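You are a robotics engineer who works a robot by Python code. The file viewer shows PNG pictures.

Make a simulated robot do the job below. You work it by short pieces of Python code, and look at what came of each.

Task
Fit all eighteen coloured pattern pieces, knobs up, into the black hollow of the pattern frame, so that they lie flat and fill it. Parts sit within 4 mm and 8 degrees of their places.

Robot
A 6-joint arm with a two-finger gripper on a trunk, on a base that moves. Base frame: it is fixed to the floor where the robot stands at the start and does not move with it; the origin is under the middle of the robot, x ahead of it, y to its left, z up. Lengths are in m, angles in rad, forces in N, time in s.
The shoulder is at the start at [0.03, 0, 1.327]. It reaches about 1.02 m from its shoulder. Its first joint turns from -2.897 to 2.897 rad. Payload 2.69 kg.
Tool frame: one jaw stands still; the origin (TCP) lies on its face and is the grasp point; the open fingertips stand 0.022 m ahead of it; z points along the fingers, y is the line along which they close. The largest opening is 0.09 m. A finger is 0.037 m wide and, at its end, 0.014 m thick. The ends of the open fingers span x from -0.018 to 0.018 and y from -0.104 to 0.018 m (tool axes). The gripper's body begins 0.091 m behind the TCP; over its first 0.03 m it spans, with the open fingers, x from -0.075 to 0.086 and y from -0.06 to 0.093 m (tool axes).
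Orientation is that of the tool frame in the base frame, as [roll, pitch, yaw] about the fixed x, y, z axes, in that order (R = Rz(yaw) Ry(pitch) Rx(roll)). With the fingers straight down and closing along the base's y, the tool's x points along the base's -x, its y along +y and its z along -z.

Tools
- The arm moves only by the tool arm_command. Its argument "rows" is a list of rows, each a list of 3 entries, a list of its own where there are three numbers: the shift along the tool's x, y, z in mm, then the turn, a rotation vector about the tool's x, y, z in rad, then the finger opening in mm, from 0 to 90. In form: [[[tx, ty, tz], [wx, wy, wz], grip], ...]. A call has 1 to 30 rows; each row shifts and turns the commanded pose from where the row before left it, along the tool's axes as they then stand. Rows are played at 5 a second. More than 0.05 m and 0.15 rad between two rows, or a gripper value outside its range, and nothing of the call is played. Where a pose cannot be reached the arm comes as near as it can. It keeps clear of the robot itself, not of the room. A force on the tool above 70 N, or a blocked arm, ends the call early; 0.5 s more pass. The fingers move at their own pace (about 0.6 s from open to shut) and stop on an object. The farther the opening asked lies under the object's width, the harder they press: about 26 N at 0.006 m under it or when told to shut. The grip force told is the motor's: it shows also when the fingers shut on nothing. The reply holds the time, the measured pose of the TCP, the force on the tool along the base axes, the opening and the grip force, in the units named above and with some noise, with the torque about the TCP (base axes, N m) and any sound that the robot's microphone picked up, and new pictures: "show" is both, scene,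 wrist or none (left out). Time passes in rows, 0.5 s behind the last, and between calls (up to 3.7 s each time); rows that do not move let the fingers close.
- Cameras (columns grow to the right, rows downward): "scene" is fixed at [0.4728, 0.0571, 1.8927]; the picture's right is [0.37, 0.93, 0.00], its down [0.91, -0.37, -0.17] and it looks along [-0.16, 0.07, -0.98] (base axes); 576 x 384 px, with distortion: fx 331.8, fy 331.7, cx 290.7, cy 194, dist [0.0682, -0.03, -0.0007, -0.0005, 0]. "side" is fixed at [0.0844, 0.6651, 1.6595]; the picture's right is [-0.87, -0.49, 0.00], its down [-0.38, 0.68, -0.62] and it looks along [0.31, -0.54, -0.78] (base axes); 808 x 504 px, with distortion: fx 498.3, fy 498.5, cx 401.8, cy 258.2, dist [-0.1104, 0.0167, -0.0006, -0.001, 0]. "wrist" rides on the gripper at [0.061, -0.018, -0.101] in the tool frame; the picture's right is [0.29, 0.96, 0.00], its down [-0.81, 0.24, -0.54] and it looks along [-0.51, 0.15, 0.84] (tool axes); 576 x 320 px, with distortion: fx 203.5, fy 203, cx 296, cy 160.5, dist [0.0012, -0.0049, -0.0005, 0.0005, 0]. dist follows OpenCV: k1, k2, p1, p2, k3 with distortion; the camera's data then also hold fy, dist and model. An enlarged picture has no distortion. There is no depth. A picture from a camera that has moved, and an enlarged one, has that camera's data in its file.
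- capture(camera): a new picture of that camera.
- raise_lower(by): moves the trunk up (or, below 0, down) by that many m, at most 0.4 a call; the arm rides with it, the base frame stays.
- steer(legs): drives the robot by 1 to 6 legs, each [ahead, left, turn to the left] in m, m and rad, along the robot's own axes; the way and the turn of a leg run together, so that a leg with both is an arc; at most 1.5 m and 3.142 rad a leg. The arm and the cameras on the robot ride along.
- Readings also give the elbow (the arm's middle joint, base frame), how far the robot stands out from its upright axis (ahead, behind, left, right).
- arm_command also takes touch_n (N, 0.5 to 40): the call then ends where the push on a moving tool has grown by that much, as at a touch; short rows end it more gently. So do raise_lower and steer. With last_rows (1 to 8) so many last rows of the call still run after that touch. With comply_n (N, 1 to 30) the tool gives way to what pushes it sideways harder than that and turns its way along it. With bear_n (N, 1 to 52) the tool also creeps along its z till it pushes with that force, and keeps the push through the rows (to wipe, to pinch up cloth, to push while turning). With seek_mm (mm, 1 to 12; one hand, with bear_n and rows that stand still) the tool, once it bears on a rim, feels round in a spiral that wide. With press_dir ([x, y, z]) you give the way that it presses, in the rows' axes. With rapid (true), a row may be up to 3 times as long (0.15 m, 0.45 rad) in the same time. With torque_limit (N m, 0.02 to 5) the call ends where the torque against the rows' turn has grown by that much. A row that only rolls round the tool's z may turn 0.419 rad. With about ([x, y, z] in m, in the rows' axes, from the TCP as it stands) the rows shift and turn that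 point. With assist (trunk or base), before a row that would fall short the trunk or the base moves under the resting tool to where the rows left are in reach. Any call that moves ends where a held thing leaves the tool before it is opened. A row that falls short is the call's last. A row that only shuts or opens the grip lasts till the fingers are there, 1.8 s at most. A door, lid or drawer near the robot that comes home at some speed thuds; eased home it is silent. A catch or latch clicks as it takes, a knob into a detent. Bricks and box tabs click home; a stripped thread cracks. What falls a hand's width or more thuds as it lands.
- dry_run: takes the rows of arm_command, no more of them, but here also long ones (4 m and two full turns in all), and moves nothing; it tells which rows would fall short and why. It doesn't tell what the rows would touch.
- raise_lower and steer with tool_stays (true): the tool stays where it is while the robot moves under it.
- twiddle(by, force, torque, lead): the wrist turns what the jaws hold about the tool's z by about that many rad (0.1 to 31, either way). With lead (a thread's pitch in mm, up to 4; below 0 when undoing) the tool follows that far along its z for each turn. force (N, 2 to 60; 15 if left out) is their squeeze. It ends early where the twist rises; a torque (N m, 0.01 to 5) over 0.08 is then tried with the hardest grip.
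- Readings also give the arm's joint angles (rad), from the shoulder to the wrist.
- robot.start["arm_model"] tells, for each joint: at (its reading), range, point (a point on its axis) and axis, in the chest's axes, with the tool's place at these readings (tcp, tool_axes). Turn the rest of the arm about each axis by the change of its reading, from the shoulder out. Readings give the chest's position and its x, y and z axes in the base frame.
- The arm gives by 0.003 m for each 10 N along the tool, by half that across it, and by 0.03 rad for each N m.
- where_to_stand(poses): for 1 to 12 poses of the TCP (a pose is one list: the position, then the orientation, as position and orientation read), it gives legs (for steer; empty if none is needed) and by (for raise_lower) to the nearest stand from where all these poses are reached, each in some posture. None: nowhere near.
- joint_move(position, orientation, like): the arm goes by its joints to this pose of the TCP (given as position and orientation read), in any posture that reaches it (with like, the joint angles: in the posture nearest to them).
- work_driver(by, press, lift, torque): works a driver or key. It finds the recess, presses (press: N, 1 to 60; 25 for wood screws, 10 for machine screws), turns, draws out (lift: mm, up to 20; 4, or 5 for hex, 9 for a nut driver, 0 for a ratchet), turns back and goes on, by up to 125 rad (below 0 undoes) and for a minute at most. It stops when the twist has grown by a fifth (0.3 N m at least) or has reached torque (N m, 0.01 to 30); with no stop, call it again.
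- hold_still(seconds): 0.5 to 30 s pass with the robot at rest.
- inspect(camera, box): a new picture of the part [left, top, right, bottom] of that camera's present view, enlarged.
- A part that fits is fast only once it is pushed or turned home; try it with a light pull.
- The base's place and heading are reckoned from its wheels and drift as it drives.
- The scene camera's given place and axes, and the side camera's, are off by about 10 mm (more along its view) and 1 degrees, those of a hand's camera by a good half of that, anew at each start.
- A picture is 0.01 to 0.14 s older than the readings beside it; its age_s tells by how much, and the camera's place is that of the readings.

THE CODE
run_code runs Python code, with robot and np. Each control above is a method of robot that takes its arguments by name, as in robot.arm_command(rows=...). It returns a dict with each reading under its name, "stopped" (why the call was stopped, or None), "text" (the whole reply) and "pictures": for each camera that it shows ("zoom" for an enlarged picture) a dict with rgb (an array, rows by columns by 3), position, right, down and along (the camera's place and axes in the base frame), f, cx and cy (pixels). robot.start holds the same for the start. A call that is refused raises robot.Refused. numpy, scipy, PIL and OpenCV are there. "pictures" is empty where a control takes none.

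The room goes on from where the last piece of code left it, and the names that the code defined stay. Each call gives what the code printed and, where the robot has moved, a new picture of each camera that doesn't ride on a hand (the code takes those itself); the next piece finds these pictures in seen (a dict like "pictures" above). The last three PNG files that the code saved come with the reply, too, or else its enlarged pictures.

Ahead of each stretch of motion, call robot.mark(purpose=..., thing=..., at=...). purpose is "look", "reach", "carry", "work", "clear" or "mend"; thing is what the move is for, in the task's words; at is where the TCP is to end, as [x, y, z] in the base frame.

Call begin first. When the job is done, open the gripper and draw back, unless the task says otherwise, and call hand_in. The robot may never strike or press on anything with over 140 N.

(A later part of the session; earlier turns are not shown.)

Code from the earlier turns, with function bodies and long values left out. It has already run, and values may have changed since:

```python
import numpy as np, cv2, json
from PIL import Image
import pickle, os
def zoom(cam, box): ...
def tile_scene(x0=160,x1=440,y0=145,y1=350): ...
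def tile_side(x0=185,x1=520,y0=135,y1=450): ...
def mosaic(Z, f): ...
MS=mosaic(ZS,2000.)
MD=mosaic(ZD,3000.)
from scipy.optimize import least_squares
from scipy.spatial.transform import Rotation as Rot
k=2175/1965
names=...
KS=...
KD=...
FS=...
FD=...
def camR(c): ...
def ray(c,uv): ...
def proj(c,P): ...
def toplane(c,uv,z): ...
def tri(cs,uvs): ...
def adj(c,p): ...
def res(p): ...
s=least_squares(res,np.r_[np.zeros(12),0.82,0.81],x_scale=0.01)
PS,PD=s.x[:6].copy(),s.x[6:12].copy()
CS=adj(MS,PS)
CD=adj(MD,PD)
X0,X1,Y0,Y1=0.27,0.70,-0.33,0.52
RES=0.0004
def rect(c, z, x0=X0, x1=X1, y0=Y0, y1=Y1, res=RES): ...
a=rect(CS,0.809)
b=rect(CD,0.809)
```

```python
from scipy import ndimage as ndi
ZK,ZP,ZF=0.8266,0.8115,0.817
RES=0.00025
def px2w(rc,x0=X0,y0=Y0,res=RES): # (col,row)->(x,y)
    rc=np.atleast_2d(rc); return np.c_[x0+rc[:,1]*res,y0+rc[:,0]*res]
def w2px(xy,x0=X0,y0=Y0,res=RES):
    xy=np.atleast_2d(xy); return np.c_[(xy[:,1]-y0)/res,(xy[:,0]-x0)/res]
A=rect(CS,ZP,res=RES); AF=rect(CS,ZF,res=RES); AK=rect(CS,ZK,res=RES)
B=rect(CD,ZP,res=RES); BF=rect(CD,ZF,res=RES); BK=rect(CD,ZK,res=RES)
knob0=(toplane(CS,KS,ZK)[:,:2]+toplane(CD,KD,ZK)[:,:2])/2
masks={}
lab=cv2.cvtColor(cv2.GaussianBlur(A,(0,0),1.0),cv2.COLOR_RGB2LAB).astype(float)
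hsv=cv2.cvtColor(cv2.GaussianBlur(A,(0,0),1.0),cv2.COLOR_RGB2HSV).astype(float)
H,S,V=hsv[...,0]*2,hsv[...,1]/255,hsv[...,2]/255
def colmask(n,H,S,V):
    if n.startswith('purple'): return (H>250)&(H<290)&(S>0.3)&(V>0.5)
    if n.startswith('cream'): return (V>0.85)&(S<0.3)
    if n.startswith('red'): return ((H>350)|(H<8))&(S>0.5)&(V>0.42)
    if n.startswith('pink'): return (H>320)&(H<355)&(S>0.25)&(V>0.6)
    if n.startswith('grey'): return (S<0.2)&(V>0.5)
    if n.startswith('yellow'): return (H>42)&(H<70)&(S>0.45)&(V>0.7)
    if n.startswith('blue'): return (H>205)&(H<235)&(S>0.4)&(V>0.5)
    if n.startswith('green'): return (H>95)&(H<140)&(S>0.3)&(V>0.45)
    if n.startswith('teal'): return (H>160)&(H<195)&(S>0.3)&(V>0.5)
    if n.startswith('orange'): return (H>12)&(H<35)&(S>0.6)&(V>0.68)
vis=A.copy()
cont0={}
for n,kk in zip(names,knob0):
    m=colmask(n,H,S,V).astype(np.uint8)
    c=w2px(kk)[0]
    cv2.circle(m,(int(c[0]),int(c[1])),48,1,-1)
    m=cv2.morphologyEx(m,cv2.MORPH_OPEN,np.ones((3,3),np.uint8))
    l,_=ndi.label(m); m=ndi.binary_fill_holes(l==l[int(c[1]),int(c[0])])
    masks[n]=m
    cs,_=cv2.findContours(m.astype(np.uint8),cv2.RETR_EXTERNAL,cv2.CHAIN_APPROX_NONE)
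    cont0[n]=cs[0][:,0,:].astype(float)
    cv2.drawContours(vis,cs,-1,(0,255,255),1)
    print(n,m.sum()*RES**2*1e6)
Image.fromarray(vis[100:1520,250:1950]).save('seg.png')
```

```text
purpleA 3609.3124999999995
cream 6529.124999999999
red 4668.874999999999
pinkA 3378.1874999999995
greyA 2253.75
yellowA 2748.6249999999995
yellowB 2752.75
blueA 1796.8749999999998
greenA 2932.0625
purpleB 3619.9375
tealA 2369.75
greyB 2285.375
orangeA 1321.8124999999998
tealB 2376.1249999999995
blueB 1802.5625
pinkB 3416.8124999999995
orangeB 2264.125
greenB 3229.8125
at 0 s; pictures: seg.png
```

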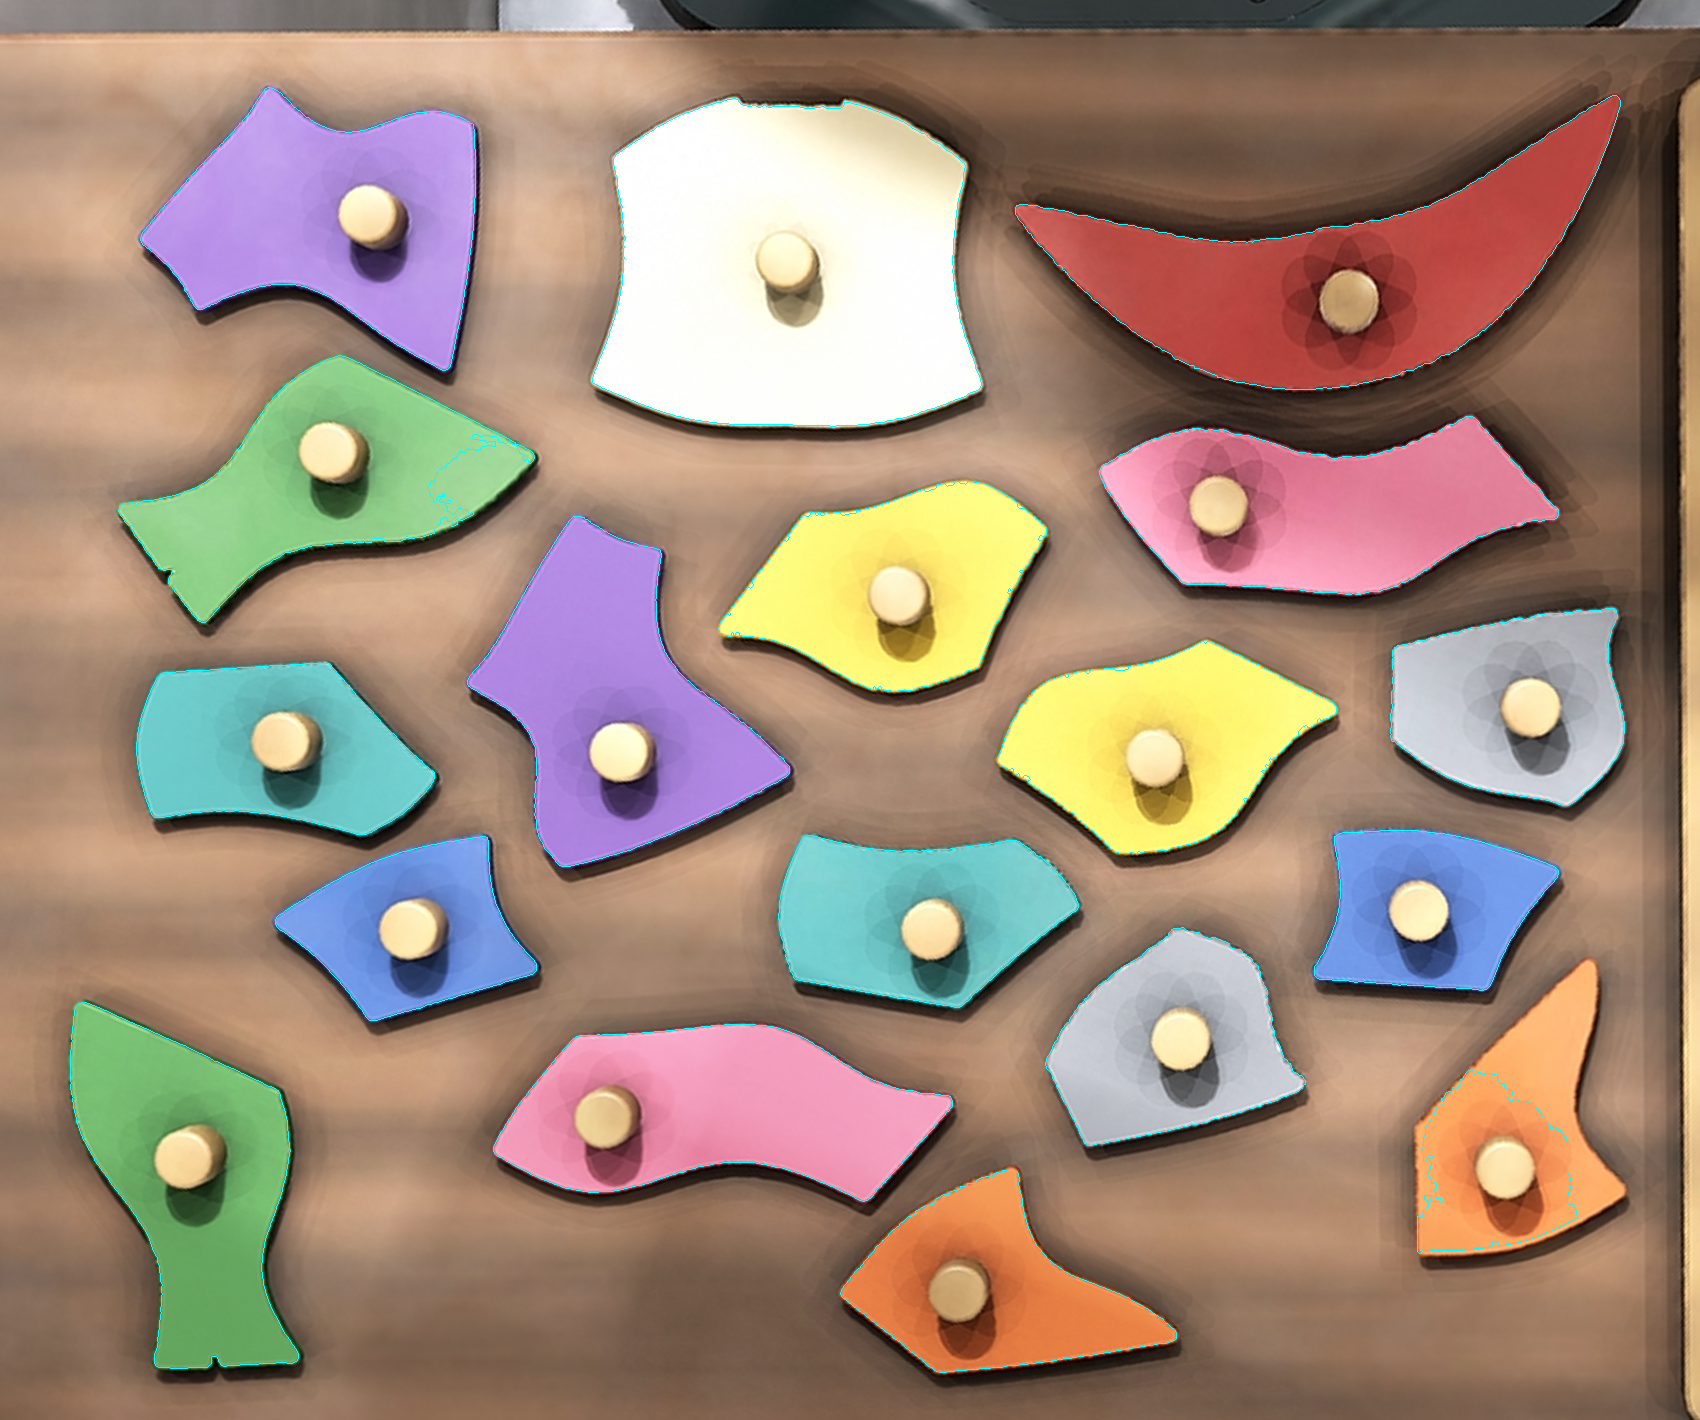

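```python
def colmask(n,H,S,V):
    if n.startswith('purple'): return (H>250)&(H<290)&(S>0.25)&(V>0.5)
    if n.startswith('cream'): return (V>0.85)&(S<0.3)
    if n.startswith('red'): return ((H>350)|(H<8))&(S>0.5)&(V>0.42)
    if n.startswith('pink'): return (H>320)&(H<355)&(S>0.22)&(V>0.6)
    if n.startswith('grey'): return (S<0.2)&(V>0.5)
    if n.startswith('yellow'): return (H>42)&(H<70)&(S>0.4)&(V>0.7)
    if n.startswith('blue'): return (H>205)&(H<235)&(S>0.35)&(V>0.5)
    if n.startswith('green'): return (H>90)&(H<140)&(S>0.2)&(V>0.45)
    if n.startswith('teal'): return (H>160)&(H<195)&(S>0.25)&(V>0.5)
    if n.startswith('orange'): return (H>12)&(H<35)&(S>0.48)&(V>0.70)
def resample(c,step):
    c=np.r_[c,c[:1]]; d=np.r_[0,np.cumsum(np.linalg.norm(np.diff(c,axis=0),axis=1))]
    n=int(d[-1]/step); t=np.arange(n)*d[-1]/n
    return np.c_[np.interp(t,d,c[:,0]),np.interp(t,d,c[:,1])]
def area(c): return 0.5*np.sum(c[:,0]*np.roll(c[:,1],-1)-c[:,1]*np.roll(c[:,0],-1))
def normals(c,s=1.5):
    cs=ndi.gaussian_filter1d(c,s,axis=0,mode='wrap')
    t=np.roll(cs,-1,0)-np.roll(cs,1,0); t/=np.linalg.norm(t,axis=1)[:,None]
    n=np.c_[t[:,1],-t[:,0]]
    return n if area(c)>0 else -n
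def refine(img,c,rng=4,sm=1.5):
    c=resample(ndi.gaussian_filter1d(c,2,axis=0,mode='wrap'),2.0); n=normals(c)
    ts=np.arange(-rng-3,rng+3.01,0.25)
    P=c[:,None,:]+n[:,None,:]*ts[None,:,None]
    pr=cv2.remap(img.astype(np.float32),P[...,0].astype(np.float32),P[...,1].astype(np.float32),cv2.INTER_LINEAR)
    pr=ndi.gaussian_filter1d(pr,1.0,axis=0,mode='wrap')
    g=np.linalg.norm(ndi.gaussian_filter1d(pr,3,axis=1,order=1),axis=2)
    g[:,np.abs(ts)>rng]=0
    o=ts[g.argmax(1)]
    o=ndi.gaussian_filter1d(ndi.median_filter(o,5,mode='wrap'),sm,mode='wrap')
    return c+n*o[:,None]
vis=A.copy(); CONT={}
for n,kk in zip(names,knob0):
    m=colmask(n,H,S,V).astype(np.uint8)
    c=w2px(kk)[0]
    cv2.circle(m,(int(c[0]),int(c[1])),48,1,-1)
    m=cv2.morphologyEx(m,cv2.MORPH_OPEN,np.ones((3,3),np.uint8))
    l,_=ndi.label(m); m=ndi.binary_fill_holes(l==l[int(c[1]),int(c[0])])
    masks[n]=m
    cs,_=cv2.findContours(m.astype(np.uint8),cv2.RETR_EXTERNAL,cv2.CHAIN_APPROX_NONE)
    c=refine(A,cs[0][:,0,:].astype(float))
    cv2.polylines(vis,[(c*16).astype(np.int32)],True,(0,255,255),1,cv2.LINE_AA,4)
    w=px2w(c); 
    if area(w)<0: w=w[::-1]
    CONT[n]=w
    print(n,round(area(w)*1e6))
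print('sum',sum(area(w) for w in CONT.values())*1e6)
Image.fromarray(vis[100:1520,250:1950]).save('seg.png')
hf=cv2.cvtColor(cv2.GaussianBlur(AF,(0,0),1.0),cv2.COLOR_RGB2HSV).astype(float)
m=((hf[...,1]<70)|(hf[...,2]<70)).astype(np.uint8)
l,_=ndi.label(m); c=w2px([0.56,0.32])[0]; mh=ndi.binary_fill_holes(l==l[int(c[1]),int(c[0])])
cs,_=cv2.findContours(mh.astype(np.uint8),cv2.RETR_EXTERNAL,cv2.CHAIN_APPROX_NONE)
c=refine(AF,cs[0][:,0,:].astype(float))
HOL=px2w(c); 
if area(HOL)<0: HOL=HOL[::-1]
print('hollow',area(HOL)*1e6)
v1=AF.copy();v2=BF.copy()
for v in (v1,v2): cv2.polylines(v,[(c*16).astype(np.int32)],True,(0,255,255),1,cv2.LINE_AA,4)
Image.fromarray(v1[150:1560,1900:3320]).save('h1.png');Image.fromarray(v2[150:1560,1900:3320]).save('h2.png')
```

```text
purpleA 3558
cream 6626
red 4637
pinkA 3386
greyA 2245
yellowA 2767
yellowB 2761
blueA 1774
greenA 3159
purpleB 3549
tealA 2358
greyB 2260
orangeA 2281
tealB 2363
blueB 1790
pinkB 3400
orangeB 2291
greenB 3219
sum 54422.035592866305
hollow 57322.70862492691
at 0 s; pictures: seg.png, h1.png, h2.png
```

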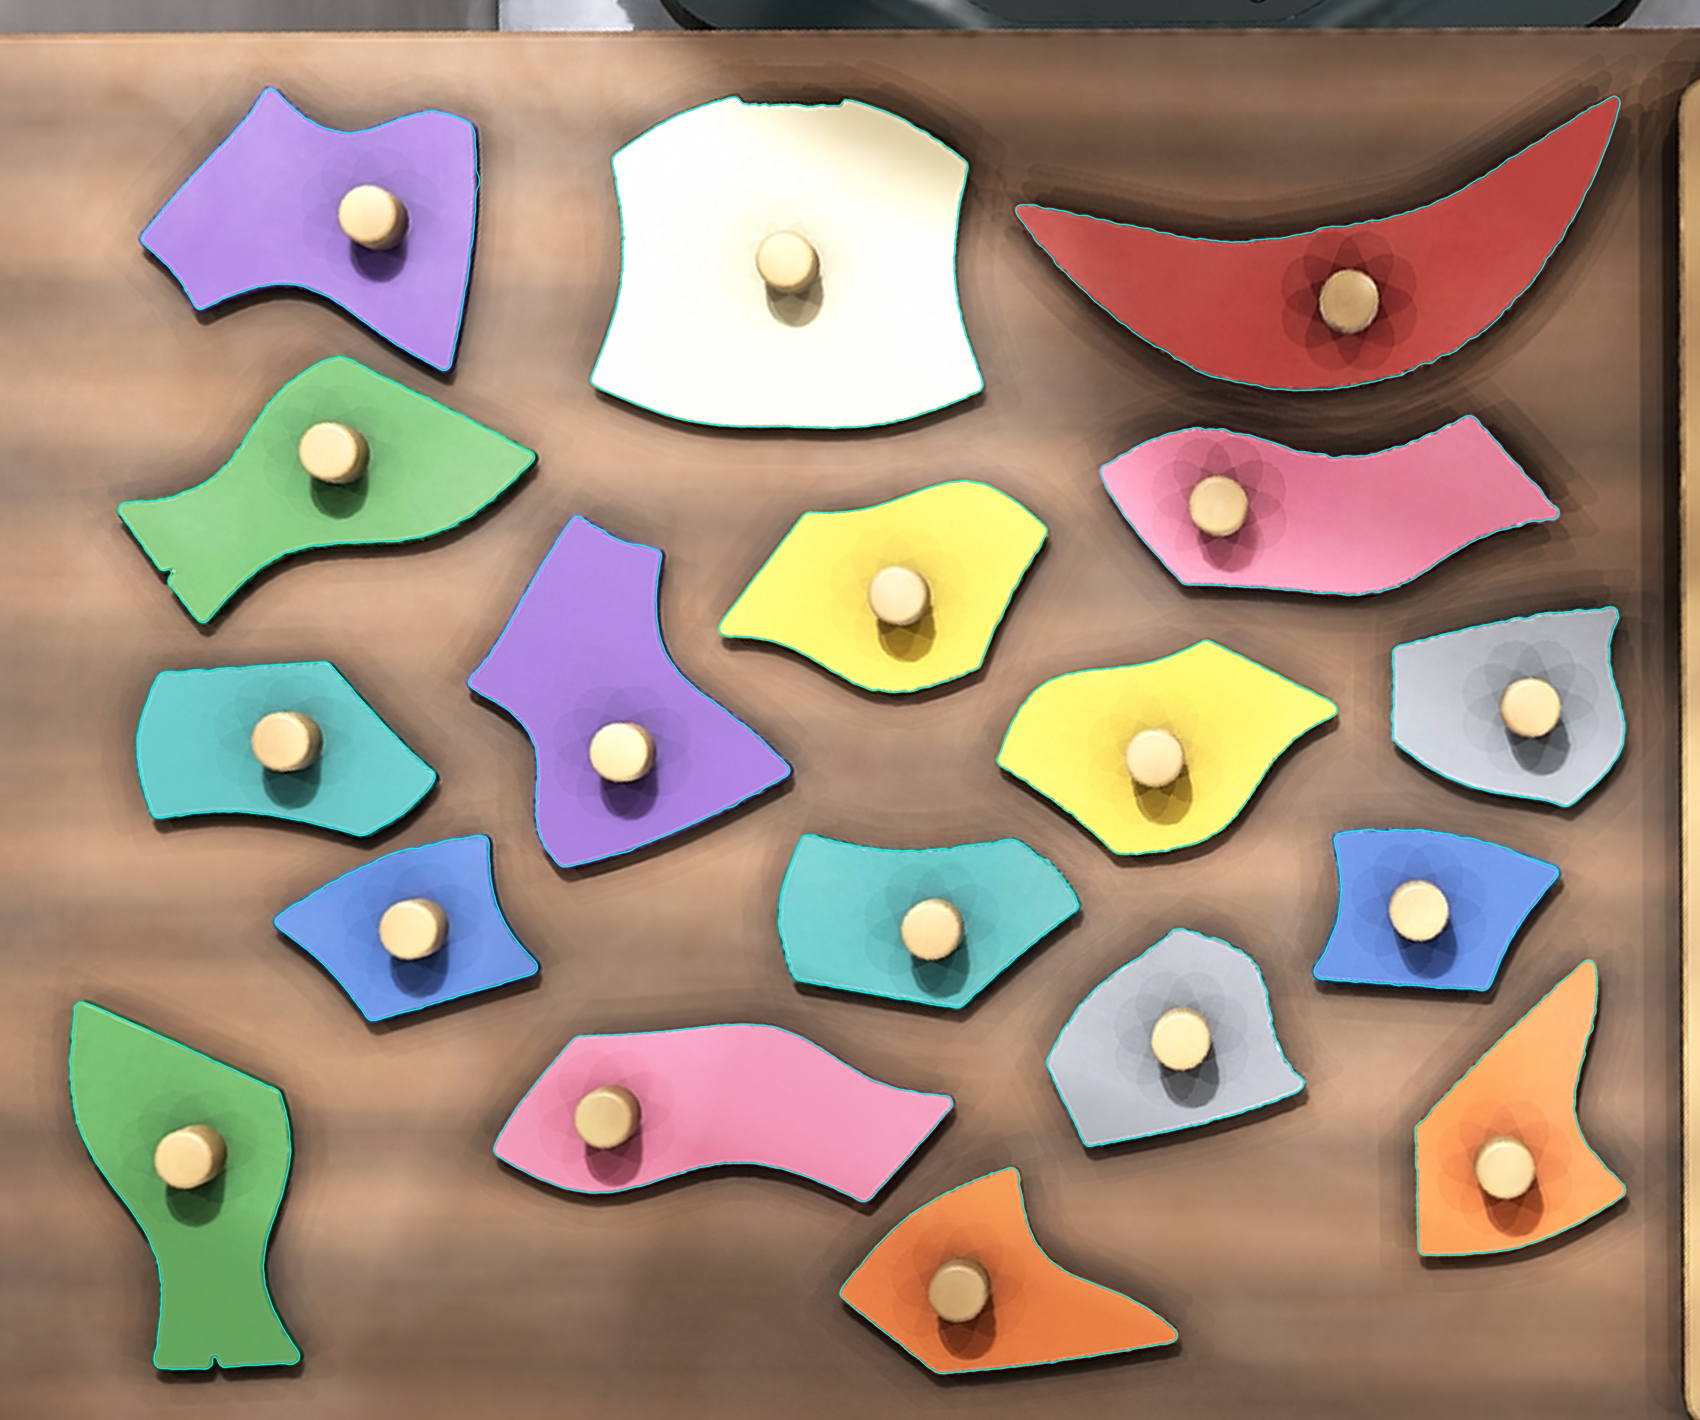

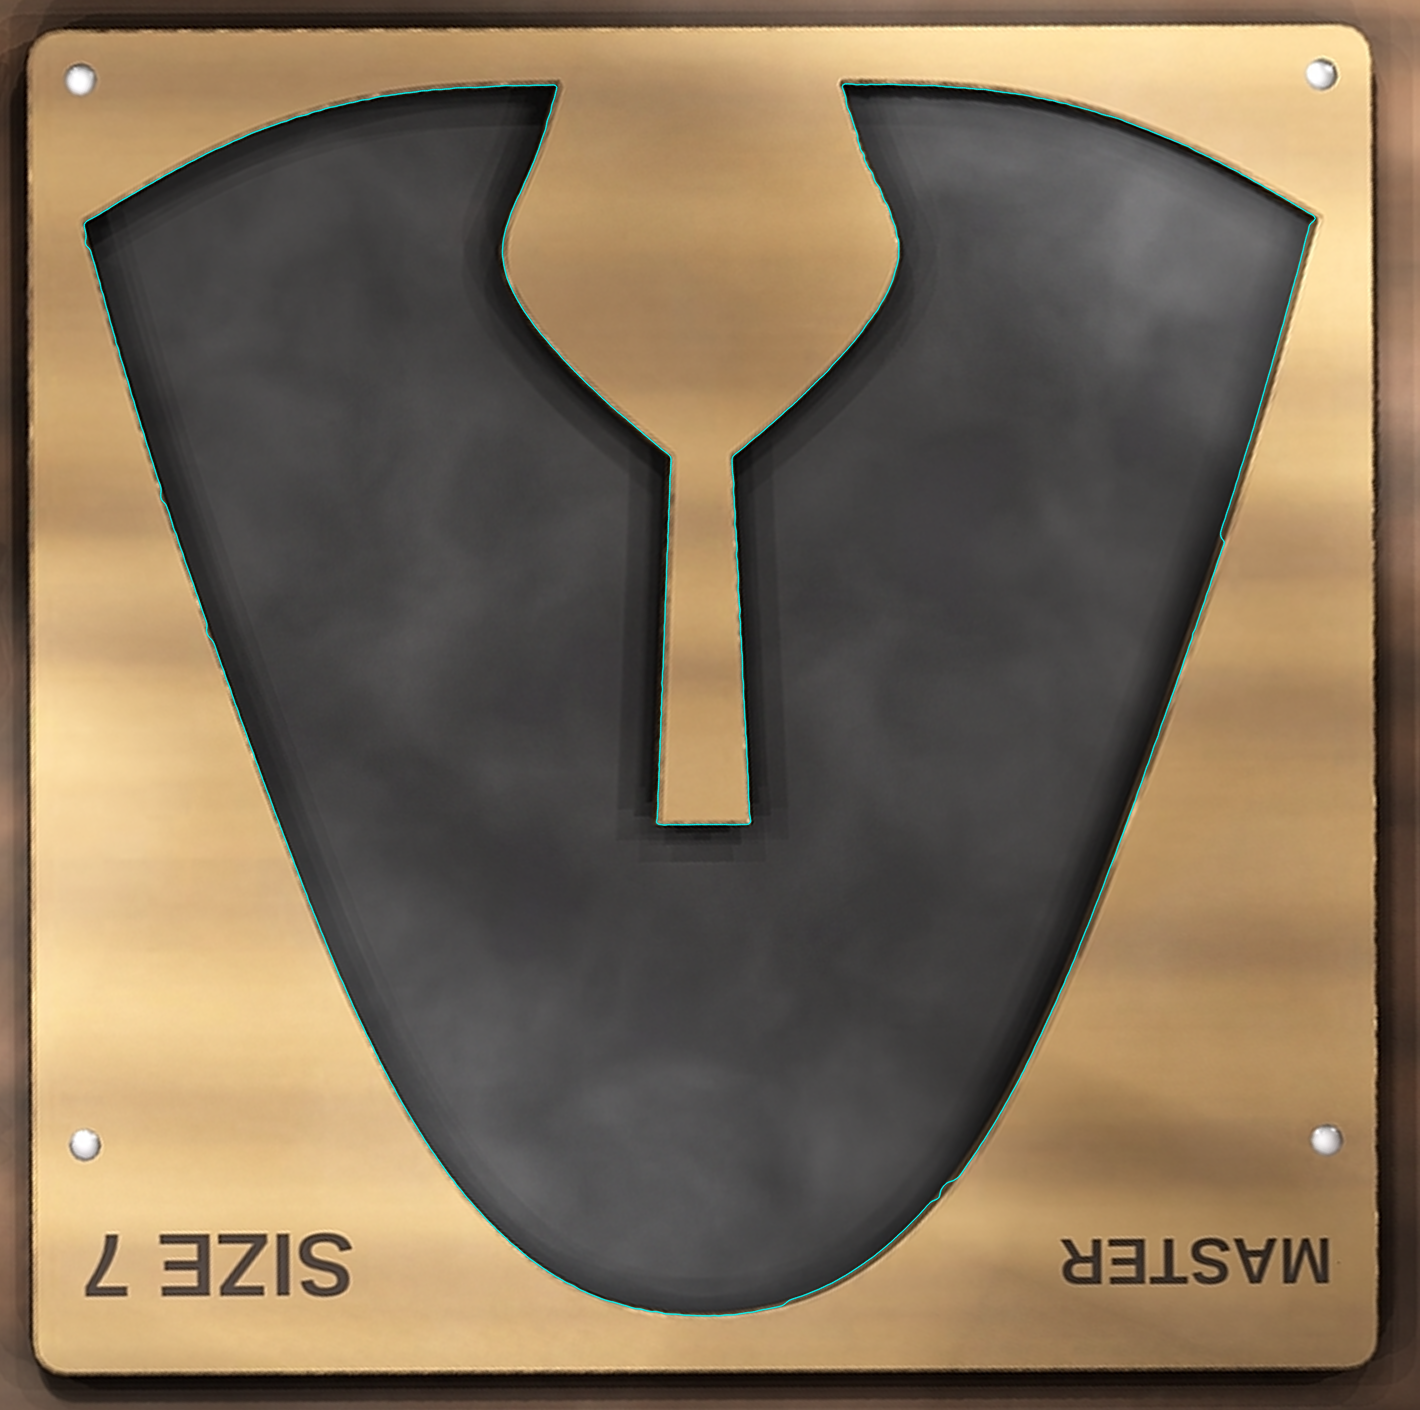

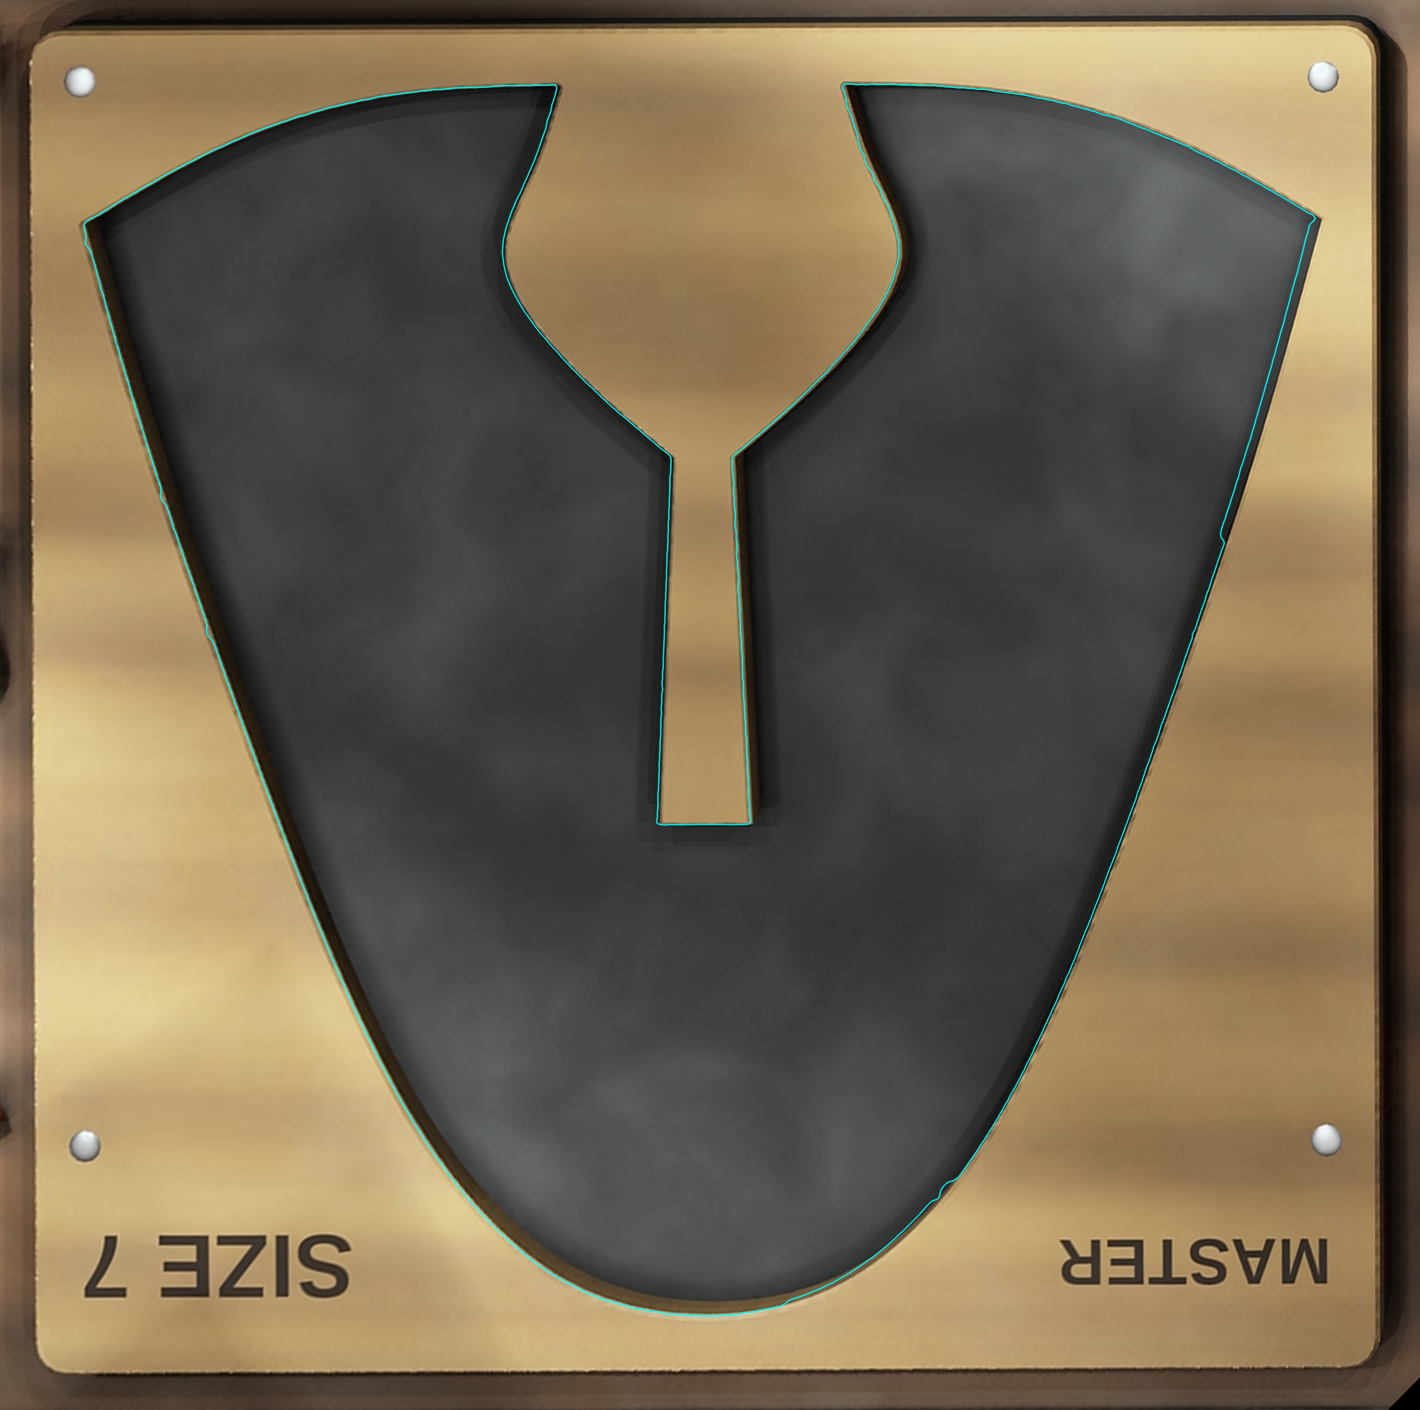

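```python
import time
from scipy import fft as sfft
def R2(a): return np.array([[np.cos(a),-np.sin(a)],[np.sin(a),np.cos(a)]])
KN={n:k for n,k in zip(names,knob0)}
LOC={n:CONT[n]-KN[n] for n in names}
r=0.001; gx0,gy0=0.30,0.14; NX,NY=360,360
def ras(poly,shape,ox,oy,r,ss=4):
    m=np.zeros((shape[0]*ss,shape[1]*ss),np.uint8)
    p=np.c_[(poly[:,1]-oy)/r*ss+(ss-1)/2,(poly[:,0]-ox)/r*ss+(ss-1)/2]
    cv2.fillPoly(m,[(p*16).astype(np.int32)],1,cv2.LINE_8,4)
    return m
def down(m,ss=4): return m.reshape(m.shape[0]//ss,ss,m.shape[1]//ss,ss).mean((1,3)).astype(np.float32)
angs=np.radians(np.arange(0,360,2.0))
KER={}
t0=time.time()
for n in names:
    ks=[]
    for a in angs:
        m=ras(LOC[n]@R2(a).T,(200,200),-0.1,-0.1,r)
        dout=cv2.distanceTransform(1-m,cv2.DIST_L2,3)*0.25; din=cv2.distanceTransform(m,cv2.DIST_L2,3)*0.25
        kk=((dout>0)&(dout<3.0))*(1/1.7)-np.clip(din,0,3)*1.5
        ks.append(down(kk))
    KER[n]=np.array(ks)
print(time.time()-t0)
def occ_of(pl):
    o=1-ras(HOL,(NX,NY),gx0,gy0,r)
    for n,(x,y,a) in pl.items():
        o|=ras(LOC[n]@R2(a).T+[x,y],(NX,NY),gx0,gy0,r)
    return down(o)
def best(n,occ,top=3):
    O=np.pad(occ,100,constant_values=1)
    out=[]
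    for i,a in enumerate(angs):
        s=cv2.matchTemplate(O,KER[n][i],cv2.TM_CCORR)
        j=np.unravel_index(s.argmax(),s.shape)
        out.append((s[j],gx0+j[0]*r,gy0+j[1]*r,a))
    out.sort(reverse=True); res=[]
    for o in out:
        if all(np.hypot(o[1]-q[1],o[2]-q[2])>0.01 or abs((o[3]-q[3]+np.pi)%(2*np.pi)-np.pi)>0.3 for q in res): res.append(o)
        if len(res)>=top: break
    return res
PER={n:np.linalg.norm(np.diff(CONT[n],axis=0),axis=1).sum()*1000 for n in names}
pl={}
occ=occ_of(pl)
for n in names:
    print(n,round(PER[n]),[(round(b[0]),round(b[1],3),round(b[2],3),round(np.degrees(b[3]))) for b in best(n,occ)])
print(time.time()-t0)
```

```text
42.20591473579407
purpleA 260 [(202, np.float64(0.353), np.float64(0.25), 102), (119, np.float64(0.37), np.float64(0.199), 124), (115, np.float64(0.355), np.float64(0.403), 82)]
cream 315 [(155, np.float64(0.579), np.float64(0.349), 46), (154, np.float64(0.376), np.float64(0.413), 160), (152, np.float64(0.377), np.float64(0.226), 200)]
red 368 [(303, np.float64(0.616), np.float64(0.318), 346), (246, np.float64(0.615), np.float64(0.328), 356), (216, np.float64(0.614), np.float64(0.308), 336)]
pinkA 267 [(142, np.float64(0.364), np.float64(0.437), 162), (128, np.float64(0.432), np.float64(0.348), 276), (123, np.float64(0.35), np.float64(0.248), 198)]
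greyA 183 [(129, np.float64(0.368), np.float64(0.202), 18), (120, np.float64(0.383), np.float64(0.444), 244), (116, np.float64(0.353), np.float64(0.249), 358)]
yellowA 210 [(117, np.float64(0.374), np.float64(0.194), 224), (114, np.float64(0.373), np.float64(0.446), 94), (104, np.float64(0.423), np.float64(0.277), 304)]
yellowB 210 [(122, np.float64(0.372), np.float64(0.445), 110), (115, np.float64(0.375), np.float64(0.193), 242), (105, np.float64(0.434), np.float64(0.351), 260)]
blueA 172 [(124, np.float64(0.349), np.float64(0.251), 12), (100, np.float64(0.354), np.float64(0.385), 122), (98, np.float64(0.606), np.float64(0.288), 148)]
greenA 260 [(138, np.float64(0.354), np.float64(0.243), 32), (113, np.float64(0.362), np.float64(0.391), 138), (112, np.float64(0.432), np.float64(0.29), 294)]
purpleB 260 [(204, np.float64(0.352), np.float64(0.389), 152), (119, np.float64(0.368), np.float64(0.44), 132), (116, np.float64(0.356), np.float64(0.235), 172)]
tealA 195 [(135, np.float64(0.43), np.float64(0.293), 98), (130, np.float64(0.431), np.float64(0.347), 234), (112, np.float64(0.421), np.float64(0.281), 316)]
greyB 184 [(130, np.float64(0.367), np.float64(0.437), 140), (121, np.float64(0.385), np.float64(0.195), 272), (120, np.float64(0.354), np.float64(0.244), 174)]
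orangeA 212 [(146, np.float64(0.431), np.float64(0.29), 224), (127, np.float64(0.351), np.float64(0.389), 300), (125, np.float64(0.432), np.float64(0.35), 0)]
tealB 196 [(133, np.float64(0.429), np.float64(0.348), 88), (130, np.float64(0.43), np.float64(0.293), 314), (117, np.float64(0.421), np.float64(0.359), 232)]
blueB 173 [(119, np.float64(0.348), np.float64(0.389), 336), (102, np.float64(0.354), np.float64(0.255), 224), (97, np.float64(0.6), np.float64(0.281), 118)]
pinkB 266 [(137, np.float64(0.365), np.float64(0.202), 18), (132, np.float64(0.431), np.float64(0.293), 264), (126, np.float64(0.43), np.float64(0.348), 40)]
orangeB 211 [(143, np.float64(0.431), np.float64(0.351), 264), (126, np.float64(0.352), np.float64(0.25), 188), (125, np.float64(0.434), np.float64(0.291), 126)]
greenB 262 [(140, np.float64(0.354), np.float64(0.398), 20), (116, np.float64(0.432), np.float64(0.351), 118), (113, np.float64(0.361), np.float64(0.248), 272)]
87.32790303230286
at 0 s; pictures: none, as the robot has not moved
```

```python
def draw(pl,fn,res=0.0003,LOCs=None):
    LOCs=LOCs or LOC
    im=np.zeros((1200,1200,3),np.uint8)+np.uint8([190,160,110])
    f=lambda p:(w2px(p,0.30,0.14,res)*16).astype(np.int32)
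    cv2.fillPoly(im,[f(HOL)],(0,0,0),cv2.LINE_AA,4)
    for n,(x,y,a) in pl.items():
        col=np.median(A[masks[n]],axis=0)
        cv2.fillPoly(im,[f(LOCs[n]@R2(a).T+[x,y])],tuple(int(c) for c in col),cv2.LINE_AA,4)
        c=w2px([x,y],0.30,0.14,res)[0].astype(int)
        cv2.circle(im,tuple(c),25,(120,90,40),2); cv2.putText(im,n,(c[0]-40,c[1]-30),0,0.6,(0,0,0),2)
    Image.fromarray(im).save(fn)
pl={'red':(0.616,0.318,np.radians(346)),'purpleA':(0.353,0.25,np.radians(102)),'purpleB':(0.352,0.389,np.radians(152))}
from concurrent.futures import ThreadPoolExecutor
print(os.cpu_count())
t0=time.time()
def step(pl,k=2):
    occ=occ_of(pl); rem=[n for n in names if n not in pl]
    with ThreadPoolExecutor(8) as ex: bs=list(ex.map(lambda n:best(n,occ,2),rem))
    c=sorted([(b[0][0]/PER[n]**0.5,n,b) for n,b in zip(rem,bs)],reverse=True)
    for s,n,b in c[:6]: print(' ',n,round(s,1),[(round(q[0]),round(float(q[1]),3),round(float(q[2]),3),round(np.degrees(q[3]))) for q in b])
    for s,n,b in c[:k]: pl[n]=tuple(b[0][1:])
step(pl,2);print(time.time()-t0);step(pl,2)
draw(pl,'pz.png')
```

```text
2
  greyB 14.0 [(190, 0.366, 0.435, 140), (122, 0.385, 0.195, 272)]
  greyA 13.2 [(179, 0.367, 0.205, 16), (124, 0.383, 0.444, 244)]
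  tealB 11.3 [(158, 0.429, 0.348, 88), (127, 0.564, 0.385, 242)]
  tealA 11.3 [(158, 0.43, 0.293, 98), (124, 0.564, 0.385, 26)]
  cream 10.2 [(181, 0.556, 0.323, 358), (153, 0.554, 0.311, 350)]
  orangeA 10.0 [(146, 0.431, 0.29, 224), (141, 0.562, 0.383, 152)]
19.279163122177124
  pinkA 11.4 [(187, 0.425, 0.248, 154), (128, 0.432, 0.348, 276)]
  tealB 11.3 [(158, 0.429, 0.348, 88), (127, 0.564, 0.385, 242)]
  tealA 11.3 [(158, 0.43, 0.293, 98), (124, 0.564, 0.385, 26)]
  pinkB 11.2 [(183, 0.424, 0.391, 26), (132, 0.431, 0.293, 264)]
  cream 10.2 [(181, 0.556, 0.323, 358), (153, 0.554, 0.311, 350)]
  orangeA 10.0 [(146, 0.431, 0.29, 224), (141, 0.562, 0.383, 152)]
at 0 s; pictures: pz.png
```

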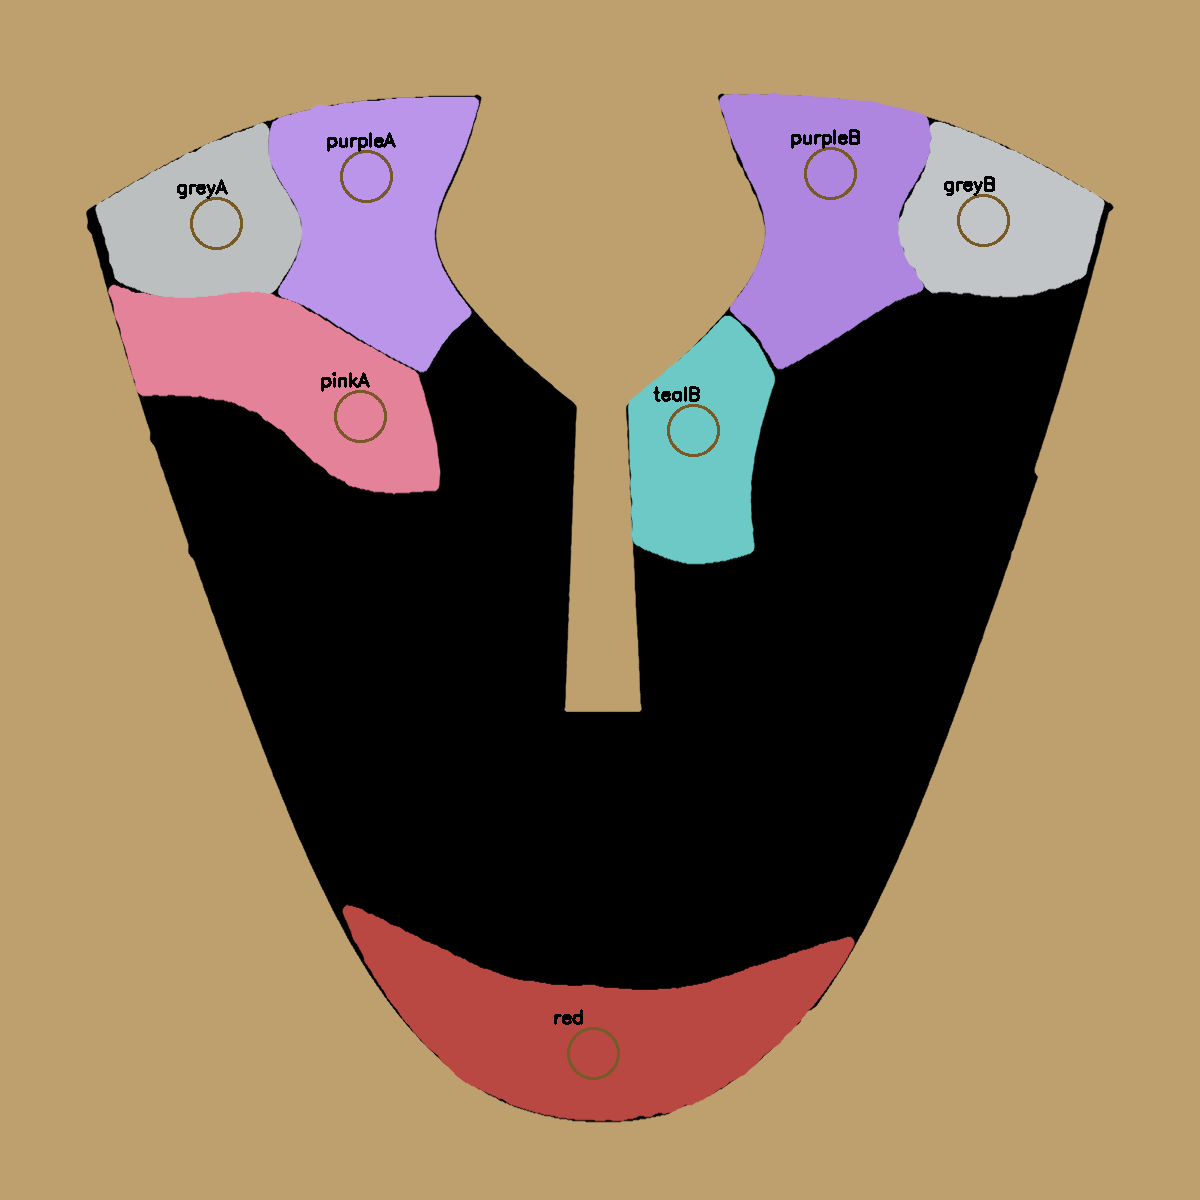

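```python
pl['red']=(0.616,0.321,np.radians(349.5))
pl['tealA']=(0.43,0.293,np.radians(98)); pl['pinkB']=(0.424,0.391,np.radians(26)); pl['cream']=(0.551,0.321,0.0)
for i in range(4):
    step(pl,2); print()
draw(pl,'pz.png')
```

```text
greenA 14.0 [(226, 0.453, 0.217, 136), (114, 0.5, 0.408, 276)]
  orangeB 13.2 [(192, 0.557, 0.384, 58), (162, 0.449, 0.215, 282)]
  blueA 13.2 [(173, 0.489, 0.351, 276), (113, 0.494, 0.286, 34)]
  orangeA 13.0 [(190, 0.556, 0.255, 66), (163, 0.447, 0.427, 206)]
  greenB 13.0 [(211, 0.452, 0.423, 278), (115, 0.501, 0.234, 136)]
  yellowA 11.1 [(160, 0.543, 0.254, 102), (123, 0.458, 0.22, 310)]

  blueA 13.2 [(173, 0.489, 0.351, 276), (116, 0.494, 0.286, 34)]
  orangeA 13.0 [(190, 0.556, 0.255, 66), (163, 0.447, 0.427, 206)]
  greenB 13.0 [(211, 0.452, 0.423, 278), (134, 0.526, 0.244, 186)]
  yellowA 11.1 [(160, 0.543, 0.254, 102), (158, 0.503, 0.396, 198)]
  yellowB 10.9 [(159, 0.496, 0.242, 136), (124, 0.455, 0.422, 28)]
  blueB 10.3 [(135, 0.489, 0.29, 70), (103, 0.497, 0.356, 316)]

  greenB 13.1 [(212, 0.453, 0.422, 276), (107, 0.459, 0.421, 294)]
  yellowA 12.6 [(182, 0.503, 0.395, 196), (155, 0.496, 0.242, 126)]
  yellowB 11.8 [(170, 0.496, 0.242, 136), (124, 0.455, 0.422, 28)]
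  blueB 10.3 [(135, 0.489, 0.29, 70), (100, 0.447, 0.43, 236)]

  yellowB 11.8 [(170, 0.496, 0.242, 136), (101, 0.51, 0.258, 2)]
  blueB 10.3 [(135, 0.489, 0.29, 70), (100, 0.493, 0.231, 176)]
at 0 s; pictures: pz.png
```

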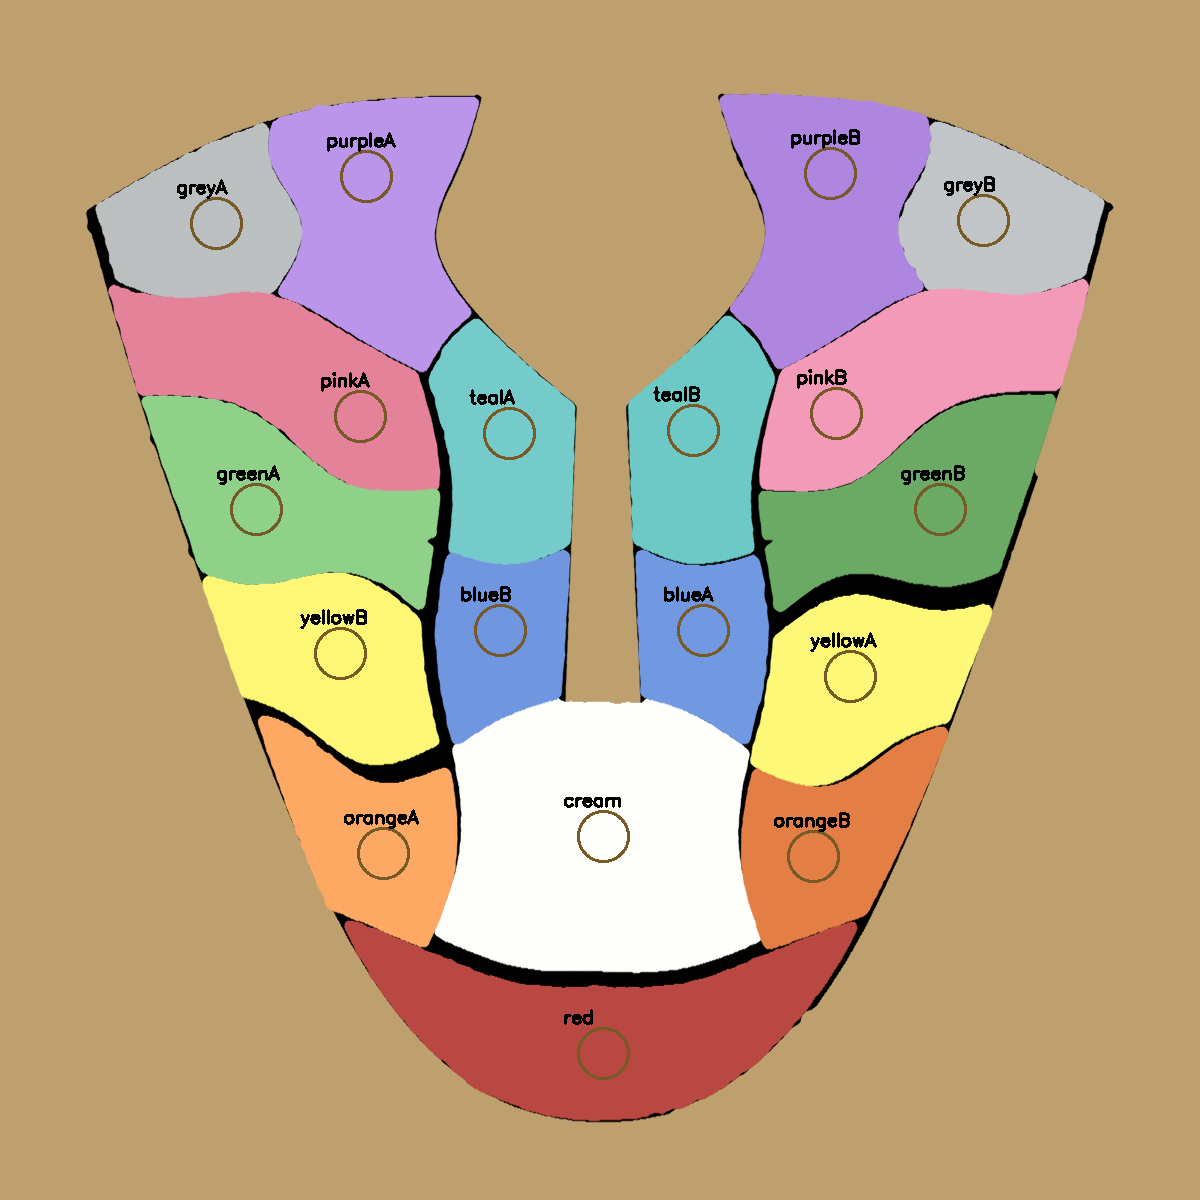

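```python
def crop(c,z,x,y,h=0.02,res=0.0001): return rect(c,z,x-h,x+h-1e-7,y-h,y+h-1e-7,res)
rows=[]
for c in (CS,CD):
    rows.append(np.concatenate([crop(c,ZF,0.513,0.321),crop(c,ZF,0.365,0.172),crop(c,ZF,0.365,0.468),crop(c,ZF,0.63,0.321)],1))
for c in (CS,CD):
    rows.append(np.concatenate([crop(c,ZP,*KN['blueA']),crop(c,ZP,0.537,0.062),crop(c,ZK,*KN['red']),crop(c,ZK,*KN['tealB'])],1))
Image.fromarray(np.concatenate(rows,0)).save('cr.png')
```

```text
at 0 s; pictures: cr.png
```

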